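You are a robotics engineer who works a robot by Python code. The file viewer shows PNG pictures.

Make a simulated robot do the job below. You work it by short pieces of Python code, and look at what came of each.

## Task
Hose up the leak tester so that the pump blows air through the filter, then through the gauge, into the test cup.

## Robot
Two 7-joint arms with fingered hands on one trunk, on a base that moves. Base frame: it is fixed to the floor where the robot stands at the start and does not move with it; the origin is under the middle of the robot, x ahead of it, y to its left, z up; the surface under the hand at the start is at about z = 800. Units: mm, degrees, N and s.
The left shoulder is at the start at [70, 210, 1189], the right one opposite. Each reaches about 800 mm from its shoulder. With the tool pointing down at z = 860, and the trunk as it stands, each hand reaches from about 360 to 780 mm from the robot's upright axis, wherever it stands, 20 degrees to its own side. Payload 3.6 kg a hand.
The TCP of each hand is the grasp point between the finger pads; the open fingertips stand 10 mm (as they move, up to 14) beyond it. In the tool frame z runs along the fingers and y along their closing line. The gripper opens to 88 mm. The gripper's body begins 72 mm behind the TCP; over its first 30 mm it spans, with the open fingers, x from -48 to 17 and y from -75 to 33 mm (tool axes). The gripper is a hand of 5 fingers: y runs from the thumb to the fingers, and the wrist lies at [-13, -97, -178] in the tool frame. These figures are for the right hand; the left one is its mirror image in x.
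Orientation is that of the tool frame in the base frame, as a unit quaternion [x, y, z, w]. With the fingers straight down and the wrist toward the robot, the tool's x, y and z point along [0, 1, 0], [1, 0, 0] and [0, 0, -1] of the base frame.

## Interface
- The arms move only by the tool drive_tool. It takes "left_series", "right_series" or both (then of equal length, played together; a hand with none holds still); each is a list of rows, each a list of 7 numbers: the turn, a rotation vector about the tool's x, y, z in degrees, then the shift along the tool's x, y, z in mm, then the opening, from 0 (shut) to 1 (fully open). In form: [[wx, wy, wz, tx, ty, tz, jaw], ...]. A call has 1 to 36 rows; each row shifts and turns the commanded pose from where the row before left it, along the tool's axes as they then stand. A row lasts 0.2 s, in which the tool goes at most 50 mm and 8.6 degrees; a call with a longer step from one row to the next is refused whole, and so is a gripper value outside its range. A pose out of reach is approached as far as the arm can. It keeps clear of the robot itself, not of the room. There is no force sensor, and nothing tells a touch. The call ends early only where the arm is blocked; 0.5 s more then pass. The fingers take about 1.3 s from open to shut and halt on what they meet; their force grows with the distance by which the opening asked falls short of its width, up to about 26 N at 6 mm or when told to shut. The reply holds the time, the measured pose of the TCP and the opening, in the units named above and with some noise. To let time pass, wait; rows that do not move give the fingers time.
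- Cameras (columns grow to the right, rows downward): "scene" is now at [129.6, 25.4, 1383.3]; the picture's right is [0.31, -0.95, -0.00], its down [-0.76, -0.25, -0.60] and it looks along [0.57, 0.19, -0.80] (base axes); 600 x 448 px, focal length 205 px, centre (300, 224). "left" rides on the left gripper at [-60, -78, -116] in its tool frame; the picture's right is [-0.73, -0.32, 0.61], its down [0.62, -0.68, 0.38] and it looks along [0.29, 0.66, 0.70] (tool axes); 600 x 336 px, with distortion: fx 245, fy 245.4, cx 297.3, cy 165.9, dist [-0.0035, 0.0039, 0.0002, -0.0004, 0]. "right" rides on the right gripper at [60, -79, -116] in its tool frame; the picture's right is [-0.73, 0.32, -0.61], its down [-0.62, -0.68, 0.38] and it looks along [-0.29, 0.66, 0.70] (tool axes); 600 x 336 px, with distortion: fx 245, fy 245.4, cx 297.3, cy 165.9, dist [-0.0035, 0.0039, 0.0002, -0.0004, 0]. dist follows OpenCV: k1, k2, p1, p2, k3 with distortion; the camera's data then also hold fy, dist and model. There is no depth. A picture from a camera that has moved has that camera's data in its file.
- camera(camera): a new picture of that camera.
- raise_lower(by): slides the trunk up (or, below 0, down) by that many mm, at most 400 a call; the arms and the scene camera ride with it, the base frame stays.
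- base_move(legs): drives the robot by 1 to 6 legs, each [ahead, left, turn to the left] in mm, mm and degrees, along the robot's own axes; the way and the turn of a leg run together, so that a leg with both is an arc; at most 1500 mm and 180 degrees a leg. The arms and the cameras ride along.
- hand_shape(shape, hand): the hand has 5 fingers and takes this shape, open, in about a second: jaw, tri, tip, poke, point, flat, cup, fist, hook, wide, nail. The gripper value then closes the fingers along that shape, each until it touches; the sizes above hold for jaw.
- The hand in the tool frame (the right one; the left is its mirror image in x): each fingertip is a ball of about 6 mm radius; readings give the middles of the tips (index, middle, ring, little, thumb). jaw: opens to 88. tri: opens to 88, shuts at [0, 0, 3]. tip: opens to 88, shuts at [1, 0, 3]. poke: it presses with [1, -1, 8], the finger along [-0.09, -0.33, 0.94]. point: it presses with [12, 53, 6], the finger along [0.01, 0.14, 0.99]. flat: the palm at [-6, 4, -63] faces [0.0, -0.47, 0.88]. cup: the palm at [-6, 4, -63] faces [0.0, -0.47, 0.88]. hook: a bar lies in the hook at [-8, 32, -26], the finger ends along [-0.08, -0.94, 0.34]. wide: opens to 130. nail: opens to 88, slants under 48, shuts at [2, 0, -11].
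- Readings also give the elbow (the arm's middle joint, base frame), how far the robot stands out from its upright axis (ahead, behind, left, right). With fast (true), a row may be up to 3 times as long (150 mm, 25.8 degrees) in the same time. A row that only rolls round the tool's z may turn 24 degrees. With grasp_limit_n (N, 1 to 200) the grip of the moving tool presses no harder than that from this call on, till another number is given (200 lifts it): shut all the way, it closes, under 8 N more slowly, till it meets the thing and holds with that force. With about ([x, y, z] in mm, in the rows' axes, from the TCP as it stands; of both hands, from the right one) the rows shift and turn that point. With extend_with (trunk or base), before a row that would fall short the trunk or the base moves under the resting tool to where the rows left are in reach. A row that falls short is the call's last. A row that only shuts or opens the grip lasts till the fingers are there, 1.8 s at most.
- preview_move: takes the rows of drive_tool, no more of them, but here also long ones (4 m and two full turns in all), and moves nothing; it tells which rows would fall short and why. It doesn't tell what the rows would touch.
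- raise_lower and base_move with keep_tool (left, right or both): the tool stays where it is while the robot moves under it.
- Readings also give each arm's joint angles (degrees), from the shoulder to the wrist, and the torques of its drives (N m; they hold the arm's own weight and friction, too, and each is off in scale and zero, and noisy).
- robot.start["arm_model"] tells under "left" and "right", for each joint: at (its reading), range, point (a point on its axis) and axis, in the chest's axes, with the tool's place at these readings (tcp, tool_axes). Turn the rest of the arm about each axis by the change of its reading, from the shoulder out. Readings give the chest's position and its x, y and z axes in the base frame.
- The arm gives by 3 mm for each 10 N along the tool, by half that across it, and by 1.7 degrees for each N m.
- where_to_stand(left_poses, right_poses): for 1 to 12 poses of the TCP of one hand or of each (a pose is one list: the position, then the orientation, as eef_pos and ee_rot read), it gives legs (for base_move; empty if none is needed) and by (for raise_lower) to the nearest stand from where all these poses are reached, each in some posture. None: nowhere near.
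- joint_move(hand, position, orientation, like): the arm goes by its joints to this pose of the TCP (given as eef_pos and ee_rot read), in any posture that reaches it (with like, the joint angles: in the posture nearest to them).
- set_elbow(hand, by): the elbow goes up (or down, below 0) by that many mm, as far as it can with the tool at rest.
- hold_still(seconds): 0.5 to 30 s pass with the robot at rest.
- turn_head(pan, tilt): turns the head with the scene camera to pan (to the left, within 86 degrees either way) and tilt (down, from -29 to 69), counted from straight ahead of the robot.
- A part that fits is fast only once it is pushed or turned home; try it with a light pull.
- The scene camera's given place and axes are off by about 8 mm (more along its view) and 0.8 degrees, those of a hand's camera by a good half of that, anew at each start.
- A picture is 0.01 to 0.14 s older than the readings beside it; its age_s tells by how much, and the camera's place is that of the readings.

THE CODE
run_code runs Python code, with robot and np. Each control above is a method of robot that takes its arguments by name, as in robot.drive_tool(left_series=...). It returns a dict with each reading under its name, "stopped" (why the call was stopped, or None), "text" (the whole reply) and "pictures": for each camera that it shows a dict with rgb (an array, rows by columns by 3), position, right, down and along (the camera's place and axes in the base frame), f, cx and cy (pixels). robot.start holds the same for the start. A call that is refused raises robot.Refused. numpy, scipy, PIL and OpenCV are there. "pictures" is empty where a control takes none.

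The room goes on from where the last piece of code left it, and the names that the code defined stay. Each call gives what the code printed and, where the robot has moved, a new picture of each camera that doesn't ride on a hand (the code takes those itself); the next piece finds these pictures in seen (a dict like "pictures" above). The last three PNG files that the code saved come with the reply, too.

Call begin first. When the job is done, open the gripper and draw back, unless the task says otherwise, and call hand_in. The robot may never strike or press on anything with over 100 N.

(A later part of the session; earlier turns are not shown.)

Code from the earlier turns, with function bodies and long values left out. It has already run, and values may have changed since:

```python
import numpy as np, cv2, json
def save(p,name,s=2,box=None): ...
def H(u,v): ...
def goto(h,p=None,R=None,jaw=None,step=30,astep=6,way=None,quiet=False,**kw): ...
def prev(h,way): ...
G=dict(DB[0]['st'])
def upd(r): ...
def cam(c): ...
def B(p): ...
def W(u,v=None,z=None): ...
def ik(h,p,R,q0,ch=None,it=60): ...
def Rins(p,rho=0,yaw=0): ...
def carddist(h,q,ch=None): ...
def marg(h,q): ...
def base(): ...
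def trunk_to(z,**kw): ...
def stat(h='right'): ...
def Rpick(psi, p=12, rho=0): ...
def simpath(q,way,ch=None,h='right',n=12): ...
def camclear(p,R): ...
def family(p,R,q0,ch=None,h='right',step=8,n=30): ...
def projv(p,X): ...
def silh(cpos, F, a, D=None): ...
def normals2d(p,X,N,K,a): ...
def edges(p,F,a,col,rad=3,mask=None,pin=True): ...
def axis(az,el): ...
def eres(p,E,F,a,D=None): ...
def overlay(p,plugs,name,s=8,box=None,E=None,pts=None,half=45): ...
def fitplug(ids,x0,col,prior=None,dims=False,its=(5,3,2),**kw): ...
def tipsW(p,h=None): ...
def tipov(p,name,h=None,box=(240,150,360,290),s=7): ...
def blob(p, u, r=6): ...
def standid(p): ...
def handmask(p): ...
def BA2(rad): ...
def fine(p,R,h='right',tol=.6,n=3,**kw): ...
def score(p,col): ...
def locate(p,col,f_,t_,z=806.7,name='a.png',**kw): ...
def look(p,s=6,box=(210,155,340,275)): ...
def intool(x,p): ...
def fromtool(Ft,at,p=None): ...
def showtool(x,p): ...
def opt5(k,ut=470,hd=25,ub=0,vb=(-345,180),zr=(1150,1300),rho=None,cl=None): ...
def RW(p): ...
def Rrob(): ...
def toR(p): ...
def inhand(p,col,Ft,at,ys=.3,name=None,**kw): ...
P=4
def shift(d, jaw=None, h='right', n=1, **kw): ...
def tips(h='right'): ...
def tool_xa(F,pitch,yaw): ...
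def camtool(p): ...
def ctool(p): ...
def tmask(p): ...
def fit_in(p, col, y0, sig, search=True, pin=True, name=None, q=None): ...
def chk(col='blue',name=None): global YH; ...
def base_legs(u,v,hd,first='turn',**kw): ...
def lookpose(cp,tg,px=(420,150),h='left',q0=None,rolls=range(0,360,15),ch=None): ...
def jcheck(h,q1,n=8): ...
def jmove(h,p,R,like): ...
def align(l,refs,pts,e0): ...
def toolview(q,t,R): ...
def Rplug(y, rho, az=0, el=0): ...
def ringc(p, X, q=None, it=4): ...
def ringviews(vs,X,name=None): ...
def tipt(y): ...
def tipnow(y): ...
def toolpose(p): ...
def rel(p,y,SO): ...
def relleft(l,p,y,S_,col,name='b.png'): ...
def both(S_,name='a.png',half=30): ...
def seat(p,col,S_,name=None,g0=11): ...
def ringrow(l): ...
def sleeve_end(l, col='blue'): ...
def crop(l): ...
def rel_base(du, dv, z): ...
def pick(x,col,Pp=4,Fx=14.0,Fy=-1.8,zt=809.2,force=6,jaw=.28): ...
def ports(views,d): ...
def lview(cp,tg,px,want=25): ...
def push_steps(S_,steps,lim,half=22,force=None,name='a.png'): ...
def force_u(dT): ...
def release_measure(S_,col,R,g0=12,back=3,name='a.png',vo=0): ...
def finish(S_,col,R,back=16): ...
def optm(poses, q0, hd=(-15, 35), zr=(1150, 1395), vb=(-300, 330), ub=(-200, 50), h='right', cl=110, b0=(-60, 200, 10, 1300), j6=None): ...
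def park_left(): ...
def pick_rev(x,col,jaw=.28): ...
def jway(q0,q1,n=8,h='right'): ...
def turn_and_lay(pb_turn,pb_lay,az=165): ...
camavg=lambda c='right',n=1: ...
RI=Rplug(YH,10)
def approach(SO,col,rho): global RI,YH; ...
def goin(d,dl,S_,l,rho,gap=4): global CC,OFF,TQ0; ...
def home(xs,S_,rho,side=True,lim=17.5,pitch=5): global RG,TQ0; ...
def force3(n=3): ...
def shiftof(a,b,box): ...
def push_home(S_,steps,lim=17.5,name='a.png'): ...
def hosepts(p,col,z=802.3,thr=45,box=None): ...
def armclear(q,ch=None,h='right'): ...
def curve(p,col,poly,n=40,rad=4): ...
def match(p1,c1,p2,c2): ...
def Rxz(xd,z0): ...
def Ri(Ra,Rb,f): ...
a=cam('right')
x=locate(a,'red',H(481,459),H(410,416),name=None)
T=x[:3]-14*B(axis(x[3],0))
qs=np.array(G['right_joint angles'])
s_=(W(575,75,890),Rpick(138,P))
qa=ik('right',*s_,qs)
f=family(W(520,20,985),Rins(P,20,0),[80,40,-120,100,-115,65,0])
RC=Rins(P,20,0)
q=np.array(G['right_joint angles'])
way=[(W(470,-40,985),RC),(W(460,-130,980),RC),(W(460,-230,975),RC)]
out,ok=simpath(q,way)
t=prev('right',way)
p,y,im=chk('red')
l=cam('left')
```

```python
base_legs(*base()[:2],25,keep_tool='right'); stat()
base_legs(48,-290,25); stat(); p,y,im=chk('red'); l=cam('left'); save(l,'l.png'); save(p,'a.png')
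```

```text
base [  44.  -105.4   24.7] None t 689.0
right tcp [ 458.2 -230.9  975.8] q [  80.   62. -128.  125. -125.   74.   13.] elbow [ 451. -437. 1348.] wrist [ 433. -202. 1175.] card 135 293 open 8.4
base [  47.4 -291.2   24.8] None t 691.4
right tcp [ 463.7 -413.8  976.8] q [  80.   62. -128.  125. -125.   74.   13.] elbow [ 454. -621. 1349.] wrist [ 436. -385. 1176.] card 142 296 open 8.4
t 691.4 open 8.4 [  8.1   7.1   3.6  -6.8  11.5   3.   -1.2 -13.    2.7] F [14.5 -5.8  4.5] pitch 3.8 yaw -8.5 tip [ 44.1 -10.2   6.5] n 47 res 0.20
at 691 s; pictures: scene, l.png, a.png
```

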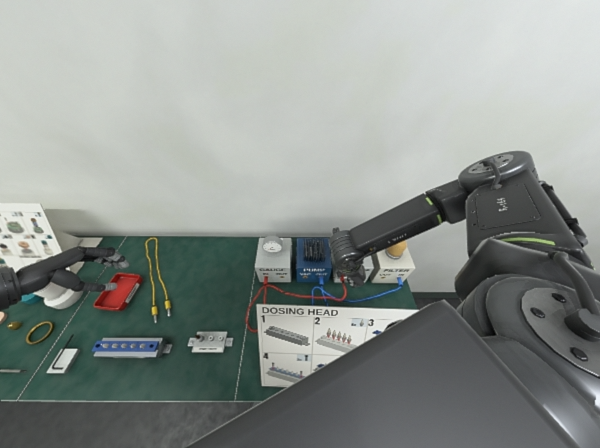

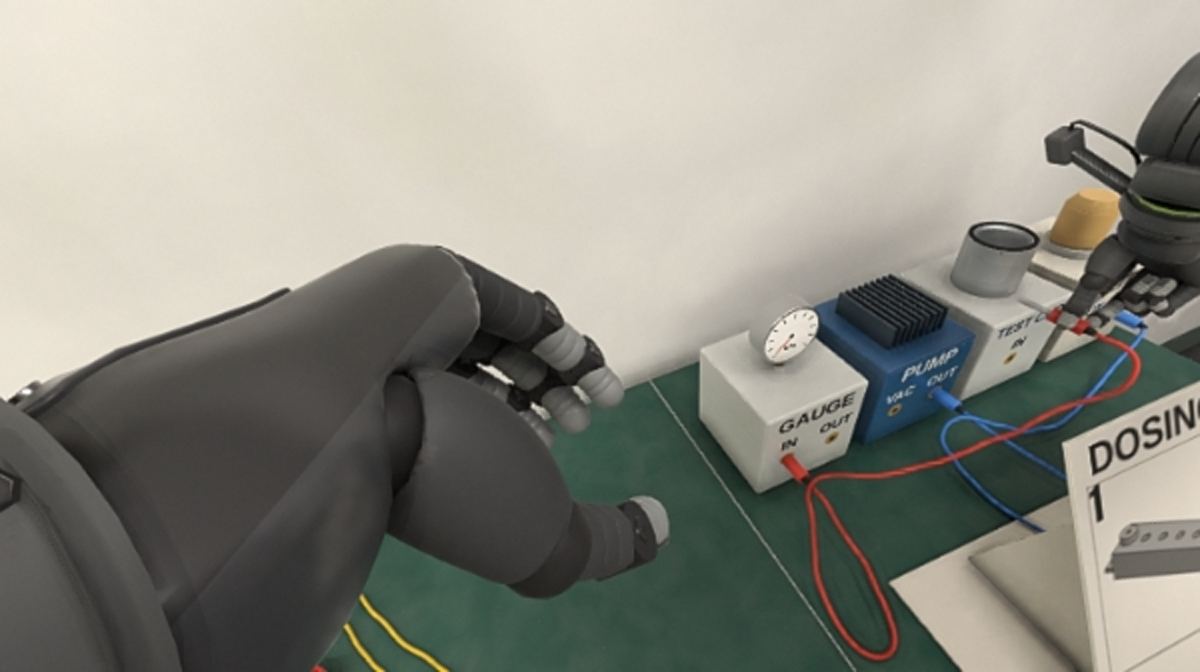

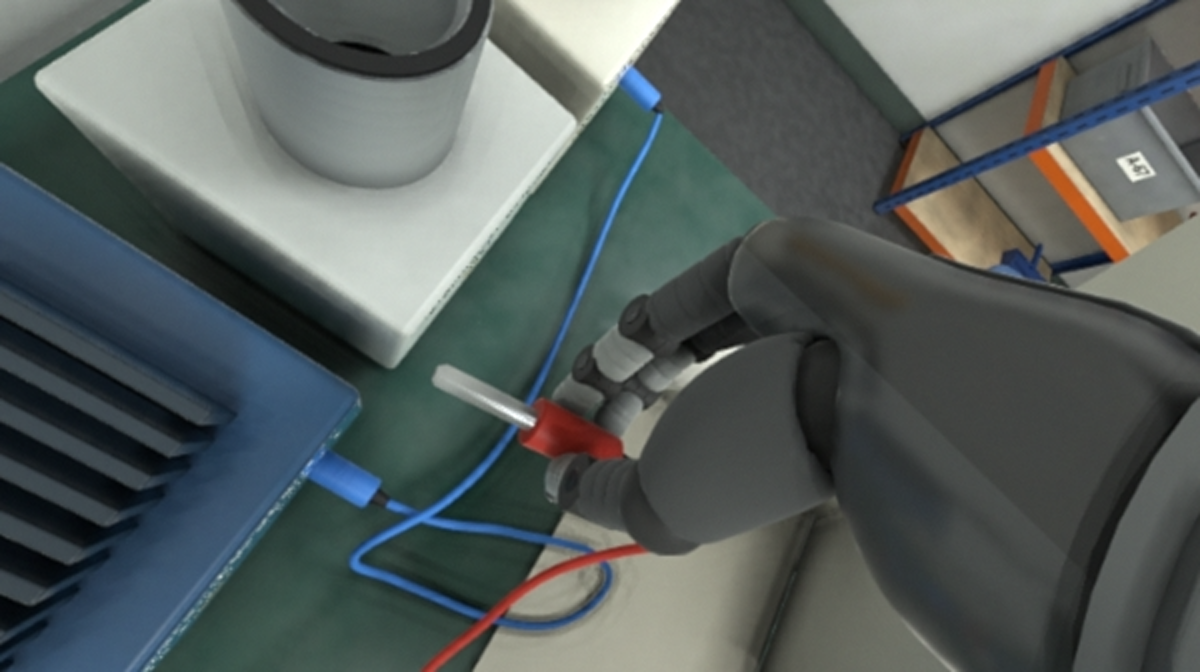

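```python
views=[]
for pb in [(442,-500,950),(440,-550,938),(440,-600,930)]:
    t=prev('right',[(W(*pb),RC)]); assert 'every row' in t,t
    goto('right',W(*pb),RC,step=20,quiet=True); upd(robot.hold_still(seconds=.5)); stat(); views.append(cam('right'))
out=ports(views,dict(cIN=-478,fOUT=-596)); save(views[-1],'b.png'); l=cam('left'); save(l,'l.png',4,(350,80,600,336))
```

```text
right tcp [ 441.2 -500.8  948.7] q [  70.   77. -127.  126. -137.   68.    4.] elbow [ 397. -686. 1346.] wrist [ 415. -471. 1148.] card 108 289 open 8.4
right tcp [ 440.2 -550.1  938.6] q [  68.   84. -128.  123. -140.   62.   -1.] elbow [ 367. -710. 1357.] wrist [ 411. -522. 1137.] card 100 300 open 8.4
right tcp [ 439.5 -600.5  929.3] q [  66.   90. -128.  118. -141.   55.   -8.] elbow [ 343. -725. 1367.] wrist [ 411. -571. 1129.] card 96 310 open 8.3
cIN [ 519.5 -479.5  854.9] [0.8 1.4 0.7] cIN on z [ 519.6 -480.3  521.  -477.2  520.1 -477.8]
fOUT [ 519.2 -595.2  855.8] [0.8 1.3 0.6] fOUT on z [ 519.3 -599.3  520.9 -596.3  519.8 -596.5]
at 697 s; pictures: scene, a.png, b.png, l.png
```

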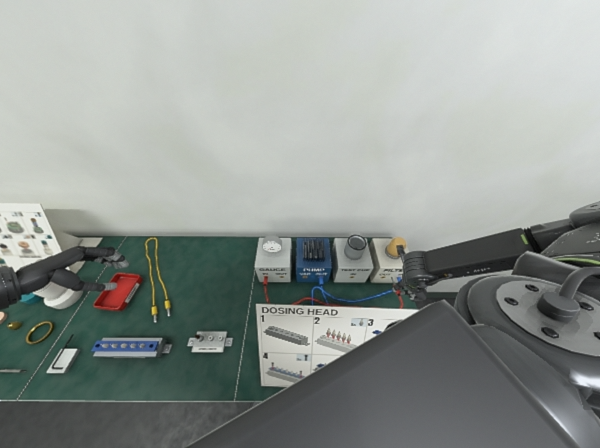

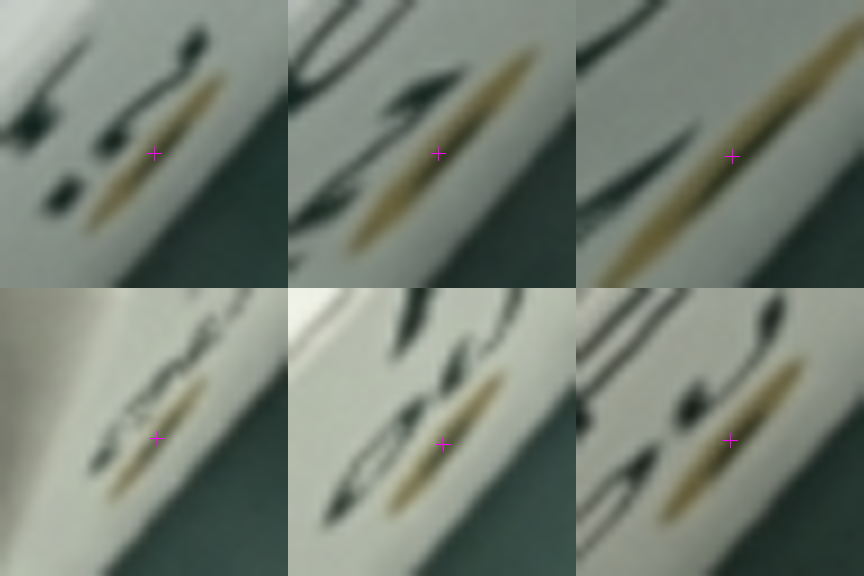

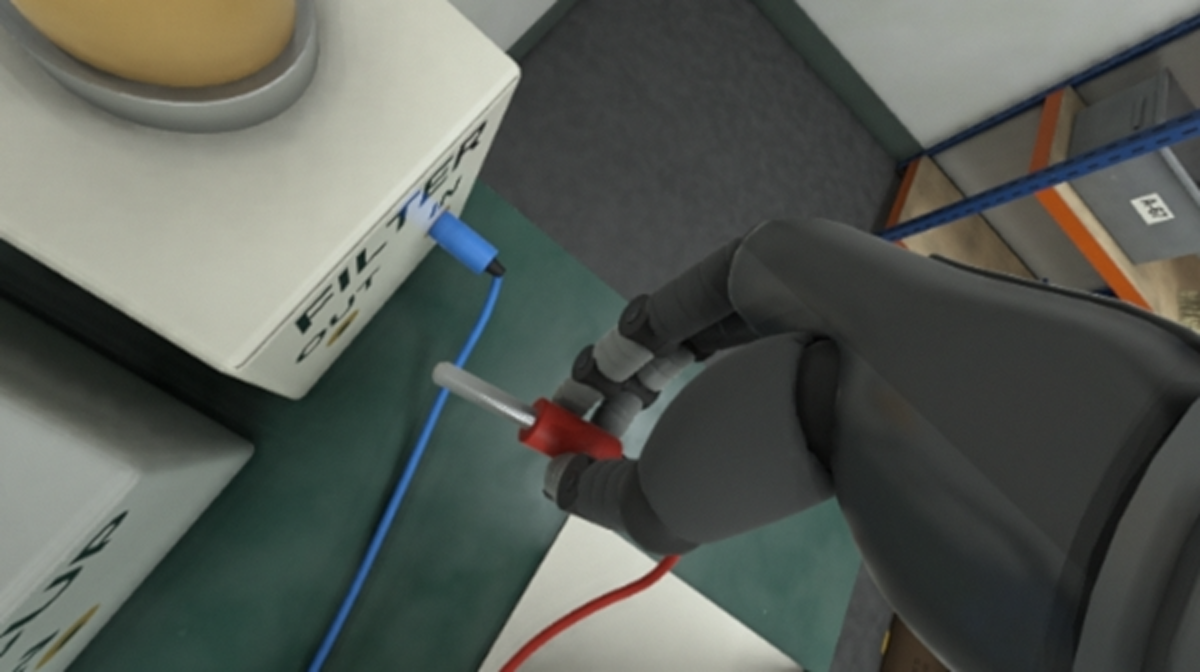

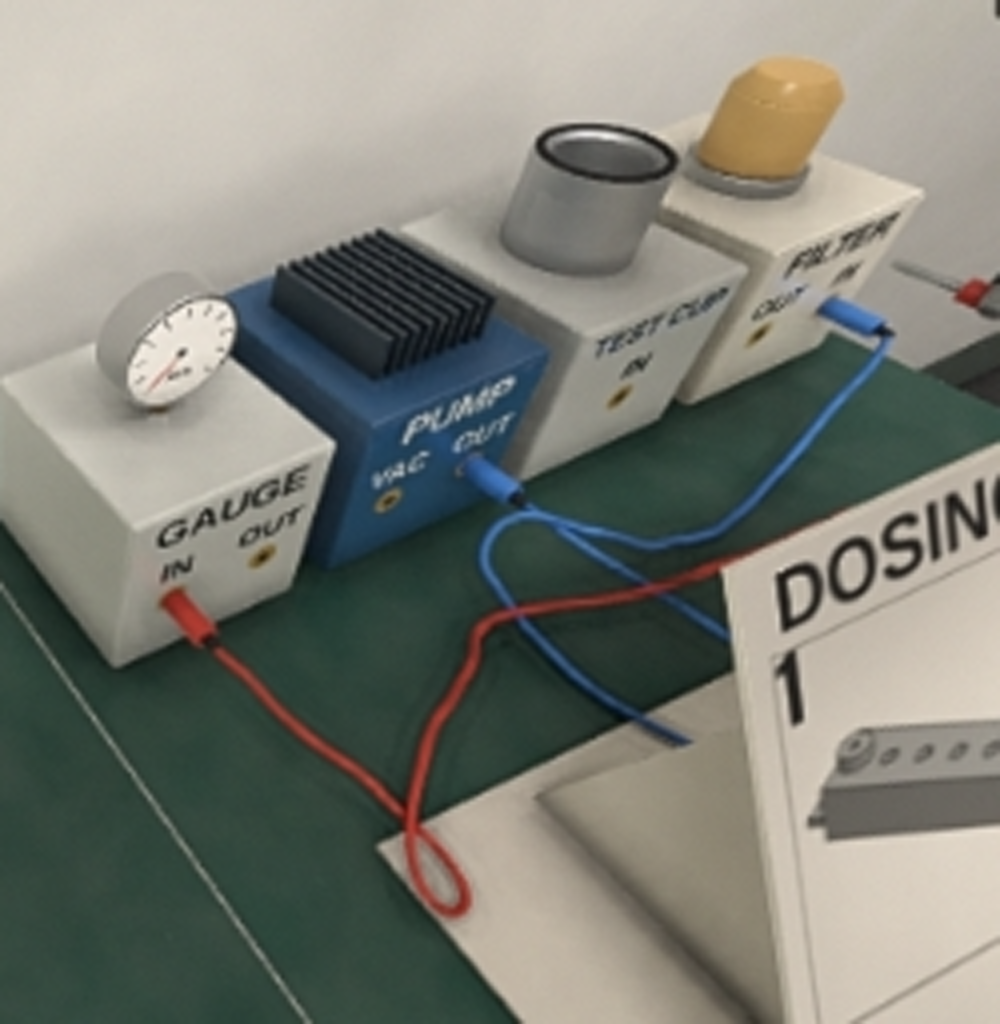

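```python
SO=np.array([520.2,-596.5,849.4]); p,y,im=chk('red'); q0=np.array(G['right_joint angles'])
for rho in (8,14,20,26):
    R_=Rplug(y,rho); o=[]
    for du in (-27,0,20,30):
        p_=W(SO+[du,0,0])-R_@tipt(y); q=ik('right',p_,R_,q0); o.append((round(camclear(p_,R_)),round(marg('right',q)),np.round(carddist('right',q))[0]))
    RG_=Rplug([0,0,0,5,0],rho); p_=W(SO+[-34,0,0]); print(rho,o,'home',round(camclear(p_,RG_)))
```

```text
t 697.4 open 8.3 [  8.1   7.1   3.6  -7.5  10.    3.4  -1.1 -13.2   2.3] F [14.3 -5.8  4.2] pitch 4.1 yaw -7.1 tip [44.  -9.5  6.3] n 40 res 0.21
8 [(36, 13, np.float64(96.0)), (13, 15, np.float64(120.0)), (-1, 16, np.float64(137.0)), (-5, 16, np.float64(145.0))] home 9
14 [(43, 13, np.float64(96.0)), (23, 15, np.float64(120.0)), (12, 16, np.float64(137.0)), (10, 16, np.float64(145.0))] home 18
20 [(47, 14, np.float64(96.0)), (31, 15, np.float64(120.0)), (22, 16, np.float64(137.0)), (18, 16, np.float64(145.0))] home 28
26 [(36, 13, np.float64(96.0)), (19, 14, np.float64(120.0)), (10, 15, np.float64(137.0)), (5, 15, np.float64(145.0))] home 30
at 697 s; pictures: none, as the robot has not moved
```

```python
RHO=20; approach(SO,'red',RHO)
shift([0,0,0],jaw=.1,h='left',n=1)
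print(lview([420,-85,1065],SO,(500,170)))
l=cam('left'); p,y,im=chk('red'); d,S_=rel(p,y,SO); dl=relleft(l,p,y,S_,'red'); save(p,'a.png'); save(l,'l.png')
```

```text
t 697.4 open 8.3 [  8.1   7.1   3.6  -7.5  10.    3.4  -1.1 -13.2   2.3] F [14.3 -5.8  4.2] pitch 4.1 yaw -7.1 tip [44.  -9.5  6.3] n 40 res 0.23
right tcp [ 449.3 -599.8  852. ] q [  51.   74. -121.   99. -134.   46.   -0.] elbow [ 391. -683. 1318.] wrist [ 436. -568. 1052.] card 96 265 open 8.4
36 clear 25 [ 456.  -150.5  932.5] every row is in reach
left fingertips at the last pose, as n
left tcp [ 455.7 -151.2  931.3] q [ 45.  26. -87.  74. 111. -25.  15.] elbow [ 162.  115. 1193.] wrist [ 391.    5. 1047.] card 182 362 open 7.9
True
t 705.4 open 7.5 [  8.1   7.1   3.6  -8.3  11.7   3.4  -0.9 -13.6   3.9] F [13.9 -6.   4.3] pitch 4.1 yaw -9.3 tip [ 43.5 -10.8   6.4] n 43 res 0.13
socket [ 518.3 -594.7  849.4] tip [ 492.5 -594.5  849.3] d [25.8 -0.2  0.1] axis az 1.8 el 0.2
left: off [ 1.5 -2.1] plug higher than thought by -0.9, ahead by -0.3 24
at 705 s; pictures: scene, b.png, a.png, l.png
```

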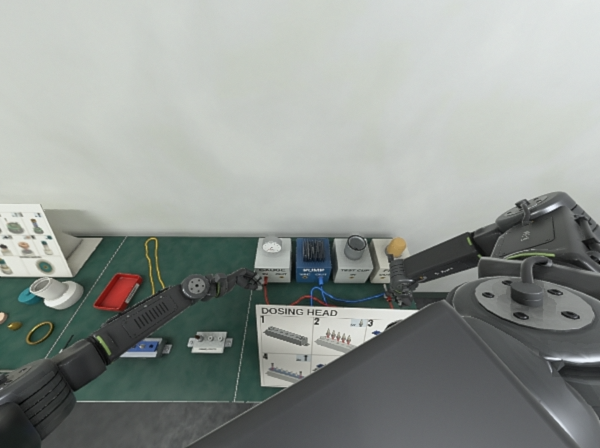

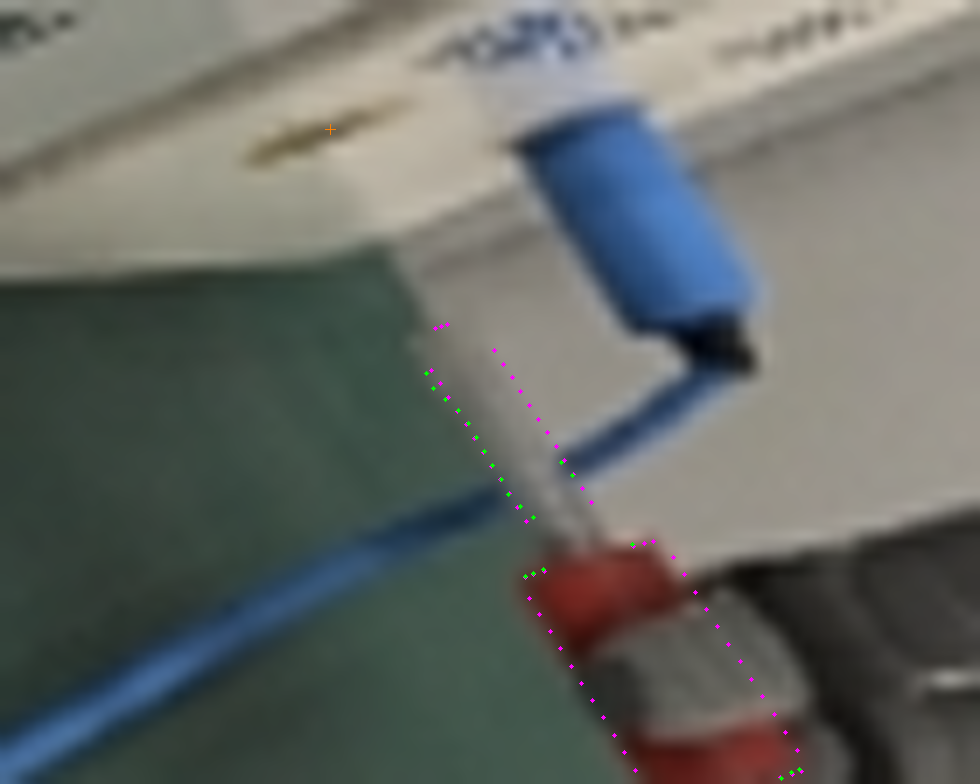

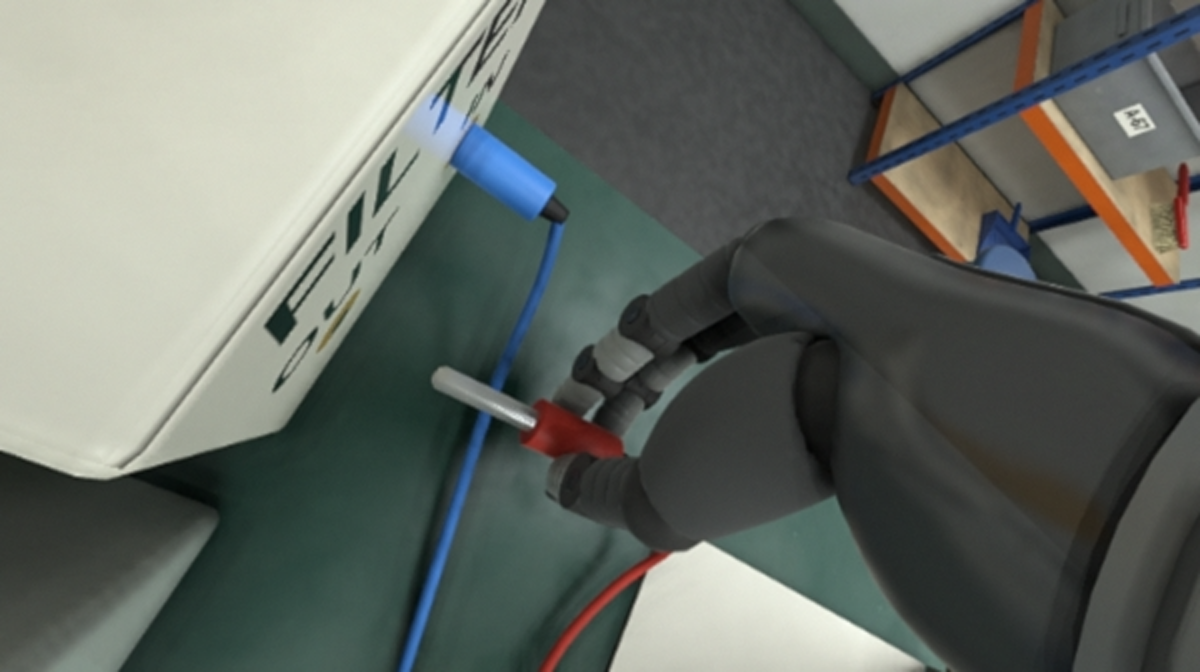

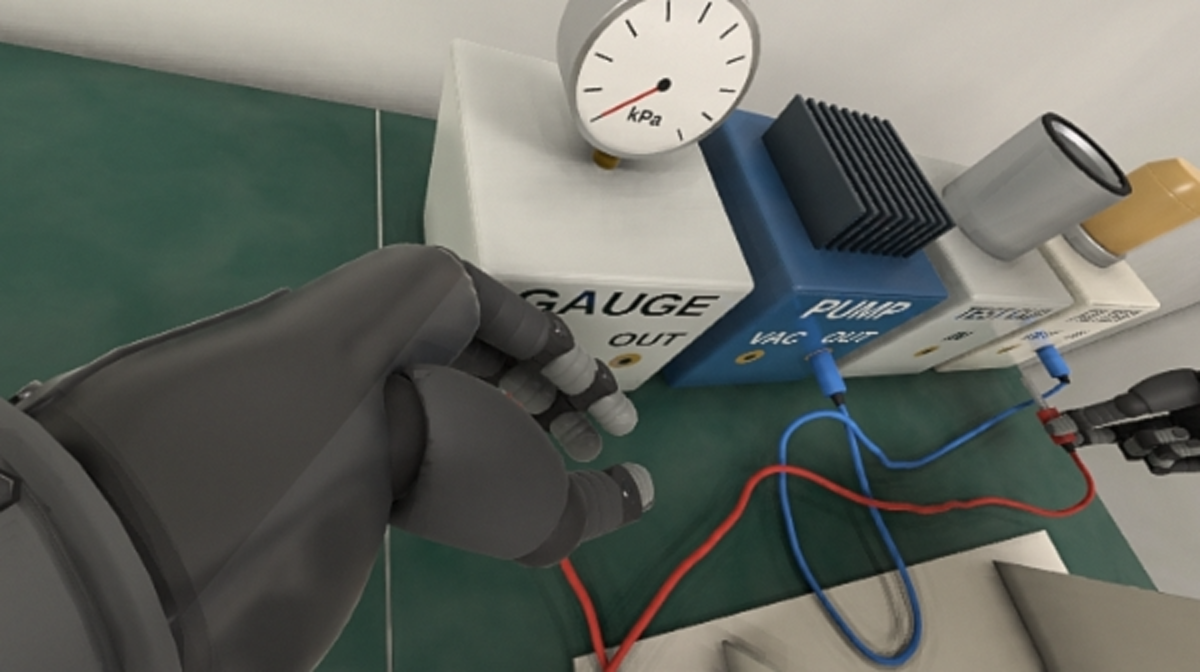

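```python
HALF=22; goin(d,dl[0],S_,l,RHO)
l=cam('left'); p,y,im=chk('red'); d2,S2=rel(p,y,S_); dl2=relleft(l,p,y,S2,'red',name='a.png')
```

```text
t 708.2 open 7.0 [  8.1   7.1   3.6  -6.9   9.6   3.5   0.1 -14.4   3.6] F [14.3 -5.9  4.3] pitch 4.1 yaw -7.6 tip [44.  -9.9  6.4] n 38 res 0.07
socket [ 518.4 -602.7  849.4] tip [ 515.4 -595.8  849.7] d [ 3.1 -6.9 -0.3] axis az 0.2 el -0.3
left: off [ 1.1 -2.8] plug higher than thought by -2.6, ahead by -1.4 18
at 708 s; pictures: scene, b.png, a.png
```

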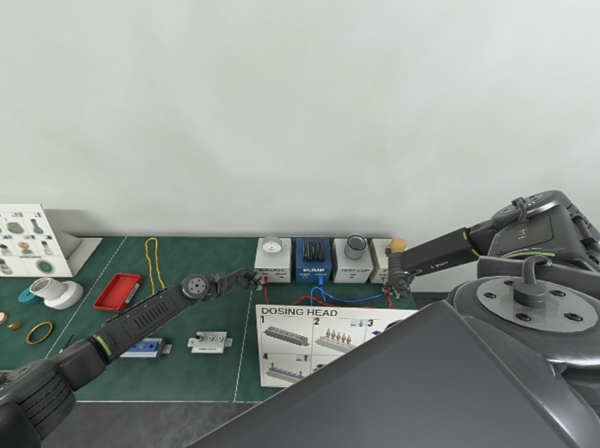

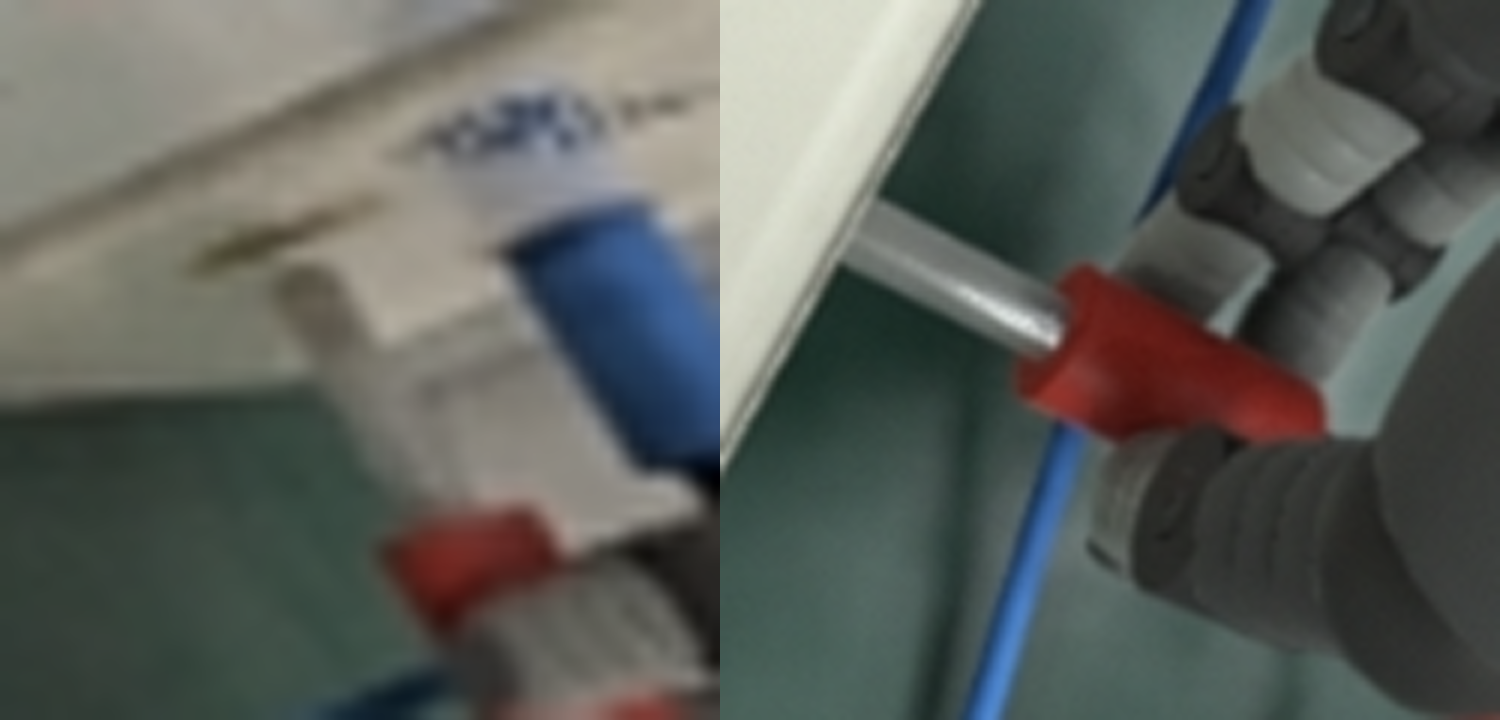

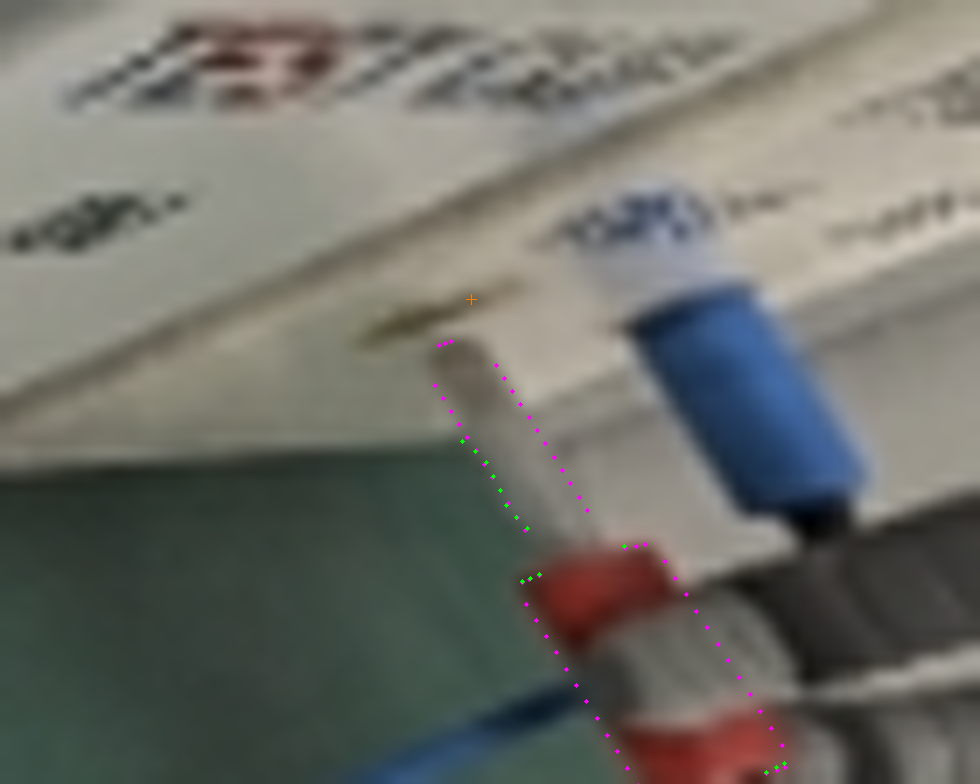

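```python
shift([0,.6,0]); F_=push_steps(S_,[4,3,3,3],3.5,half=HALF)
```

```text
[ 474.6 -599.6  852.9] open 7.0 [  8.1   7.1   3.6  -6.9   9.6   3.5   0.1 -14.4   3.6] F 0.2
[ 477.6 -599.4  851.7] open 7.0 [  8.1   7.1   3.6  -6.9   9.6   3.5  -0.6 -13.5   3.5] F 0.7
[ 479.9 -599.5  852.3] open 7.2 [  7.4   8.1   3.9  -6.5  11.2   3.   -0.9 -13.5   3.3] F 0.6
[ 482.1 -598.5  852.5] open 7.2 [  7.4   8.1   3.9  -6.5  11.2   3.   -0.9 -13.5   3.3] F 0.3
at 712 s; pictures: scene, a.png
```

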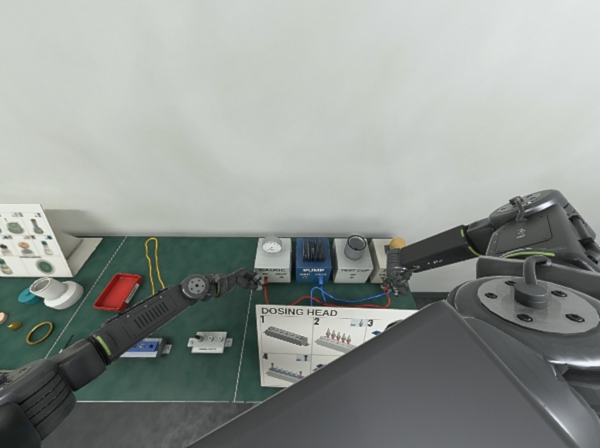

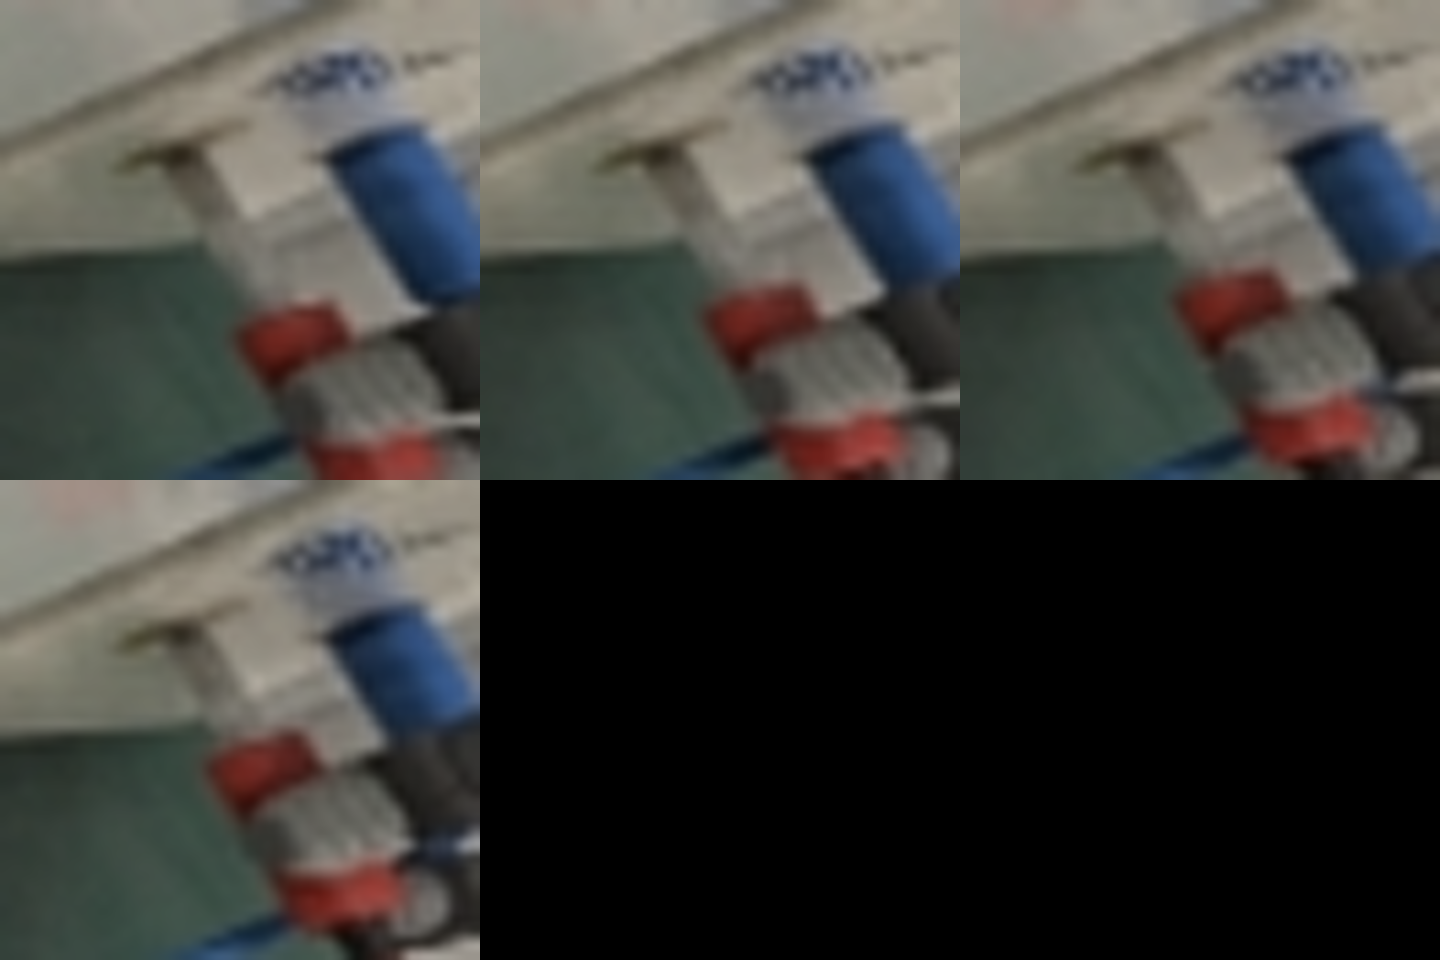

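```python
F_=push_steps(S_,[4,4,3,2,2],6,half=HALF,force=10)
```

```text
[ 486.  -598.7  853.3] open 7.8 [  5.9   7.8   3.3  -6.6   9.9   3.   -2.4 -12.5   2. ] F 3.1
[ 491.3 -599.6  853.3] open 5.6 [  8.5   7.7   4.2  -6.6   9.9   3.   -1.1 -13.3   3.2] F 3.5
[ 492.5 -599.2  852.1] open 5.5 [  8.5   7.7   4.2  -6.6   9.9   3.   -1.1 -13.3   3.2] F 5.3
[ 493.2 -598.3  852.6] open 5.5 [  7.6   7.2   4.4  -6.6   9.9   3.   -1.1 -13.3   3.2] F 7.5
limit
at 715 s; pictures: scene, a.png
```

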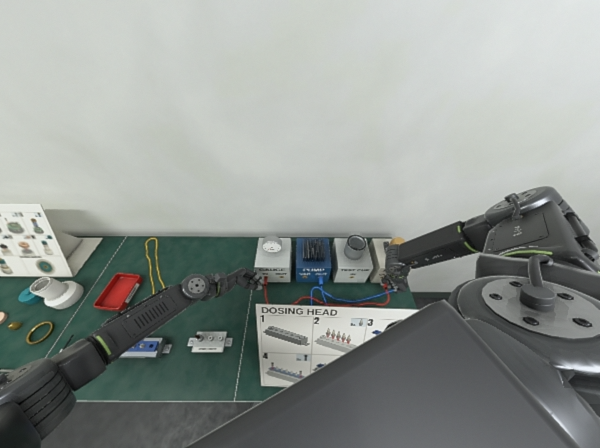

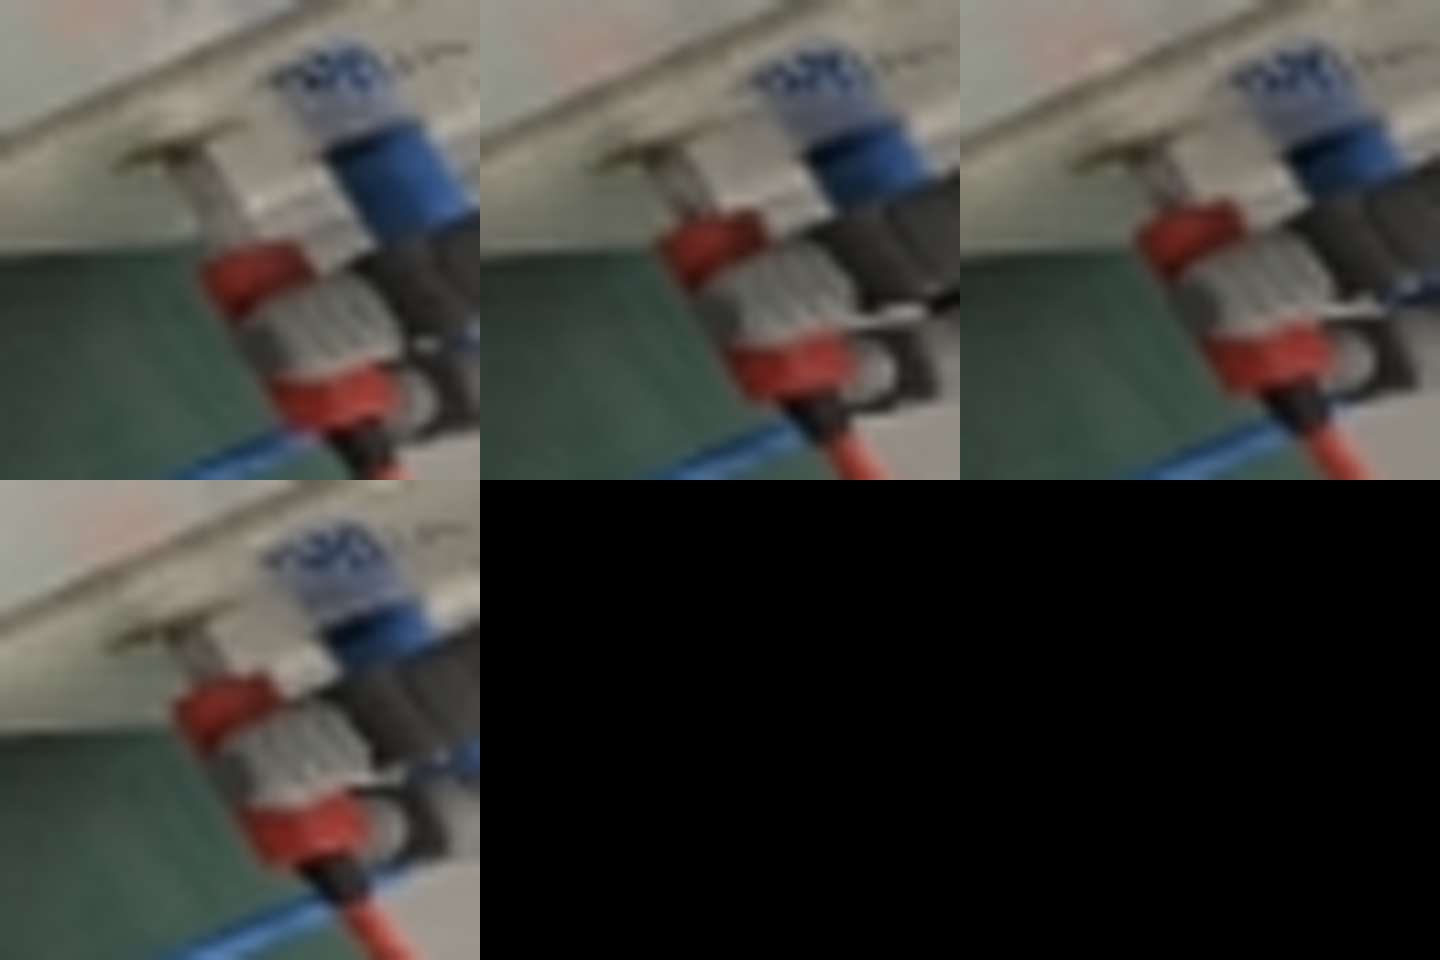

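```python
xs,p=release_measure(S_,'red',RI); save(p,'b.png')
```

```text
right tcp [ 456.5 -611.   885.3] q [  56.   81. -122.  105. -133.   48.   -5.] elbow [ 374. -705. 1342.] wrist [ 441. -580. 1086.] card 106 288 open 24.0
fit [ 506.7 -596.3  849.4   -0.9    0.2] n [36] med res 0.06
gap 11.57321560016885
at 720 s; pictures: scene, a.png, b.png
```

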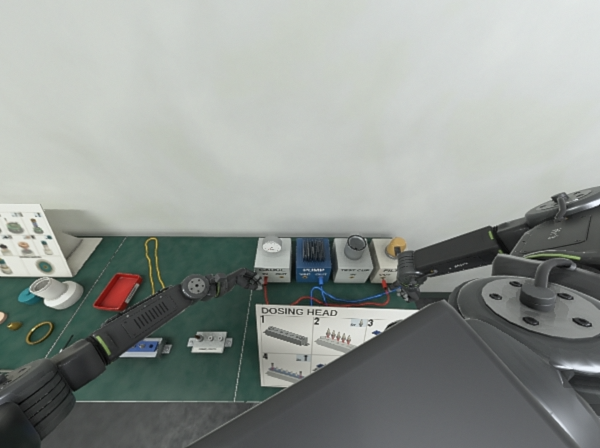

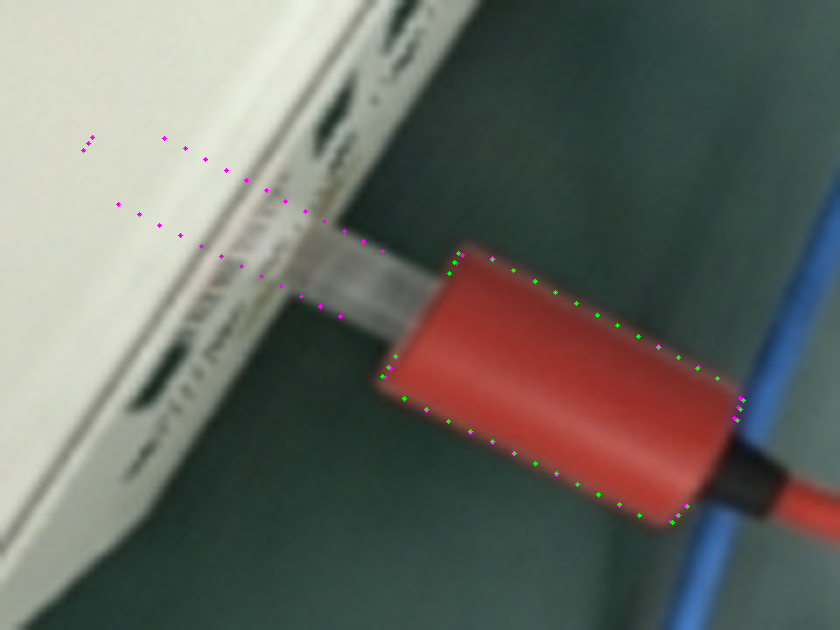

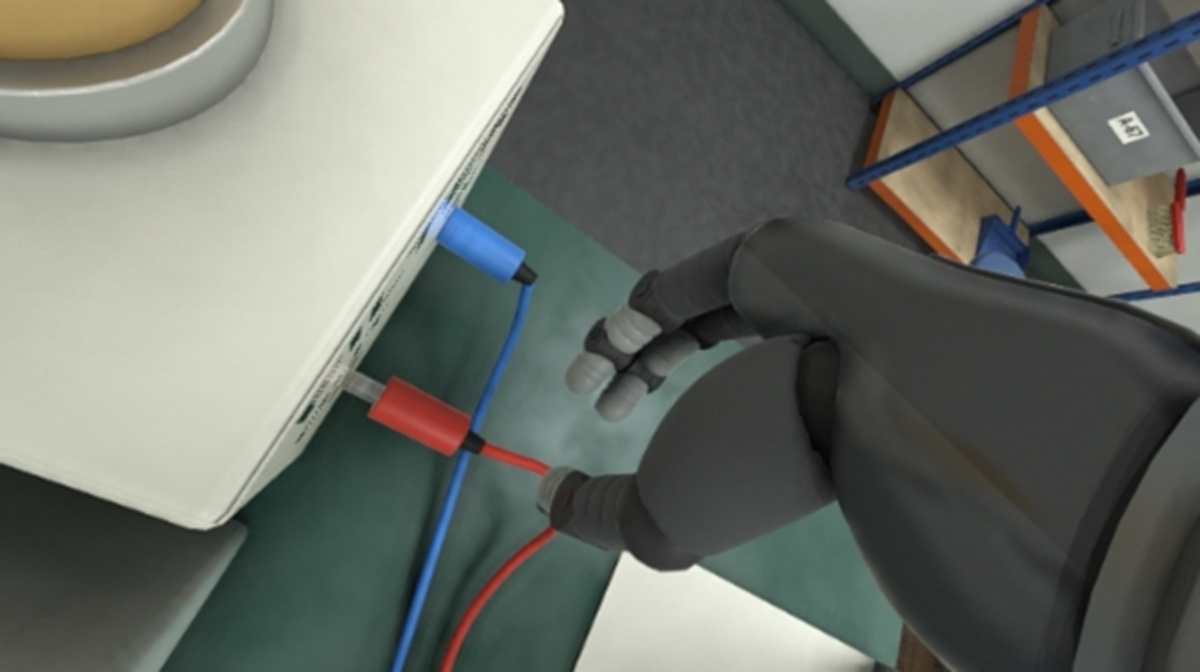

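```python
F_=home(xs,S_,RHO,side=False)
```

```text
[ 473.3 -600.2  850. ] [ 472.2 -598.8  851.2]
right tcp [ 473.3 -600.2  850. ] q [  52.   74. -122.   98. -141.   45.   -1.] elbow [ 394. -683. 1315.] wrist [ 443. -569. 1050.] card 102 263 open 21.9
[ 473.1 -600.3  849.9] 0.0 [  2.3   2.6   2.5  -7.5  -3.3 -45.8  -0.2  -9.9   2.9]
[ 474.7 -599.3  851.4] open 0.0 [  1.7   3.8   4.4  -7.7  -2.3 -49.3  -2.   -8.3   2.9] F 5.6
[ 477.  -599.1  851.7] open 0.0 [  1.2   5.1   4.   -7.7  -2.3 -49.3  -4.3  -8.4   3.2] F 10.1
[ 478.4 -597.6  850.5] open 0.0 [  1.2   5.1   4.   -7.7  -2.3 -49.3  -5.3  -8.    2.8] F 14.2
[ 482.8 -599.1  851.2] open 0.0 [  1.2   5.1   4.   -7.7  -2.3 -49.3  -3.8  -8.    3.1] F 12.5
[ 486.1 -599.   852.6] open 0.0 [  1.2   5.1   4.   -7.7  -2.3 -49.3  -3.8  -8.    3.1] F 10.3
[ 487.8 -599.4  851.9] open 0.0 [  1.2   5.1   4.   -7.7  -2.3 -49.3  -3.8  -8.    3.1] F 11.8
[ 489.7 -599.6  851.5] open 0.0 [  1.2   5.1   4.   -7.7  -2.3 -49.3  -5.   -7.9   3.3] F 17.4
[ 490.2 -599.5  851.6] open 0.0 [  1.2   5.1   4.   -7.7  -2.3 -49.3  -5.   -7.9   3.3] F 22.1
limit
at 734 s; pictures: scene, a.png
```

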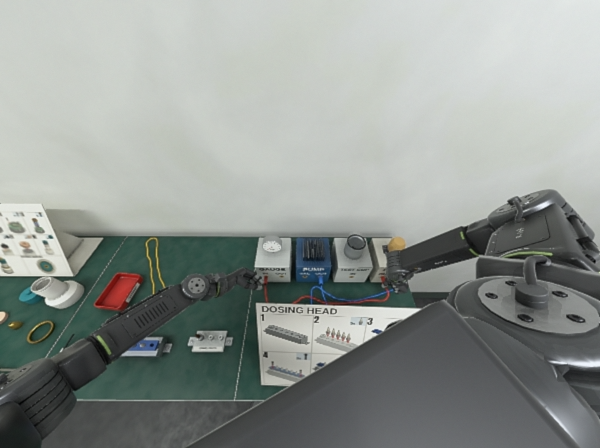

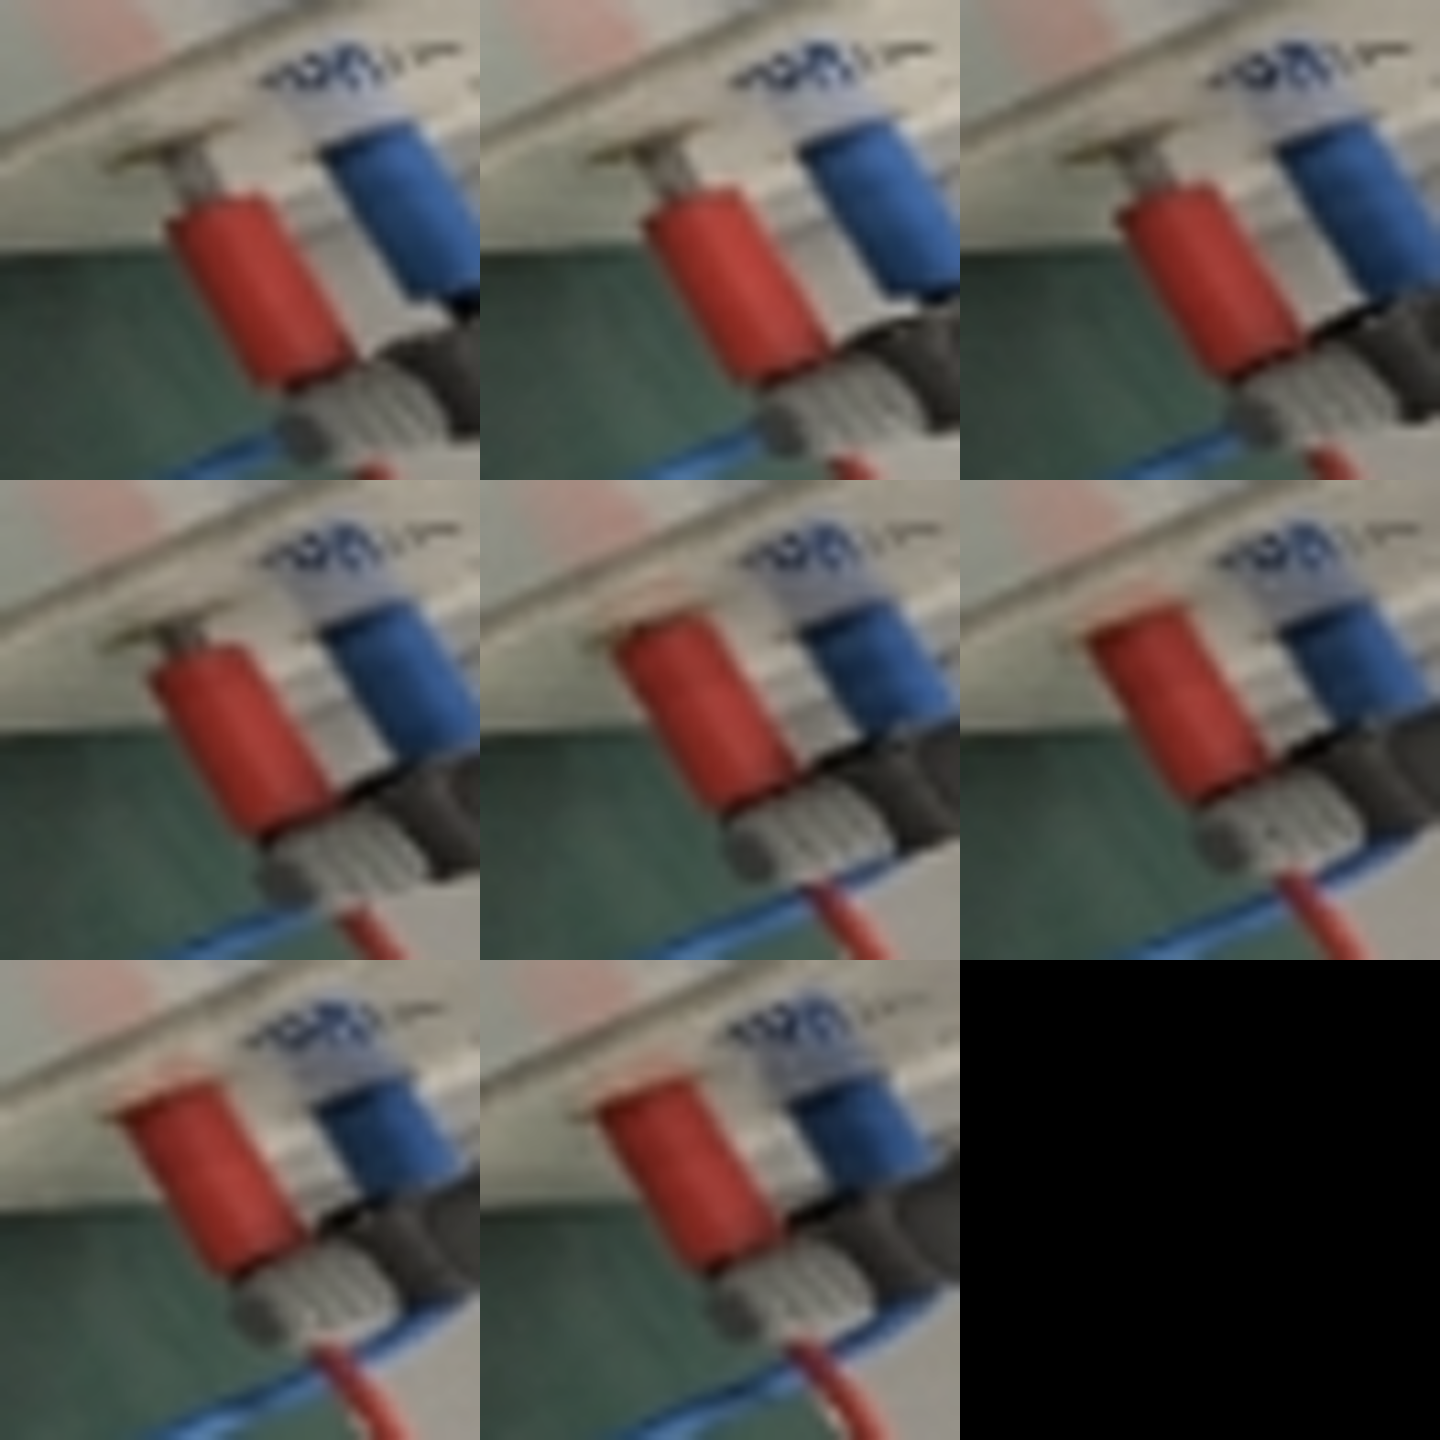

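```python
finish(S_,'red',RI,back=14)
```

```text
unloaded F 0.7
right tcp [ 456.4 -611.2  883.4] q [  57.   81. -122.  105. -134.   48.   -5.] elbow [ 377. -703. 1341.] wrist [ 440. -580. 1083.] card 105 286 open 23.7
fit [ 518.7 -596.5  849.4    0.4   -0. ] n [30] med res 0.05
gap -0.38504840896814585
at 739 s; pictures: scene, a.png, b.png
```

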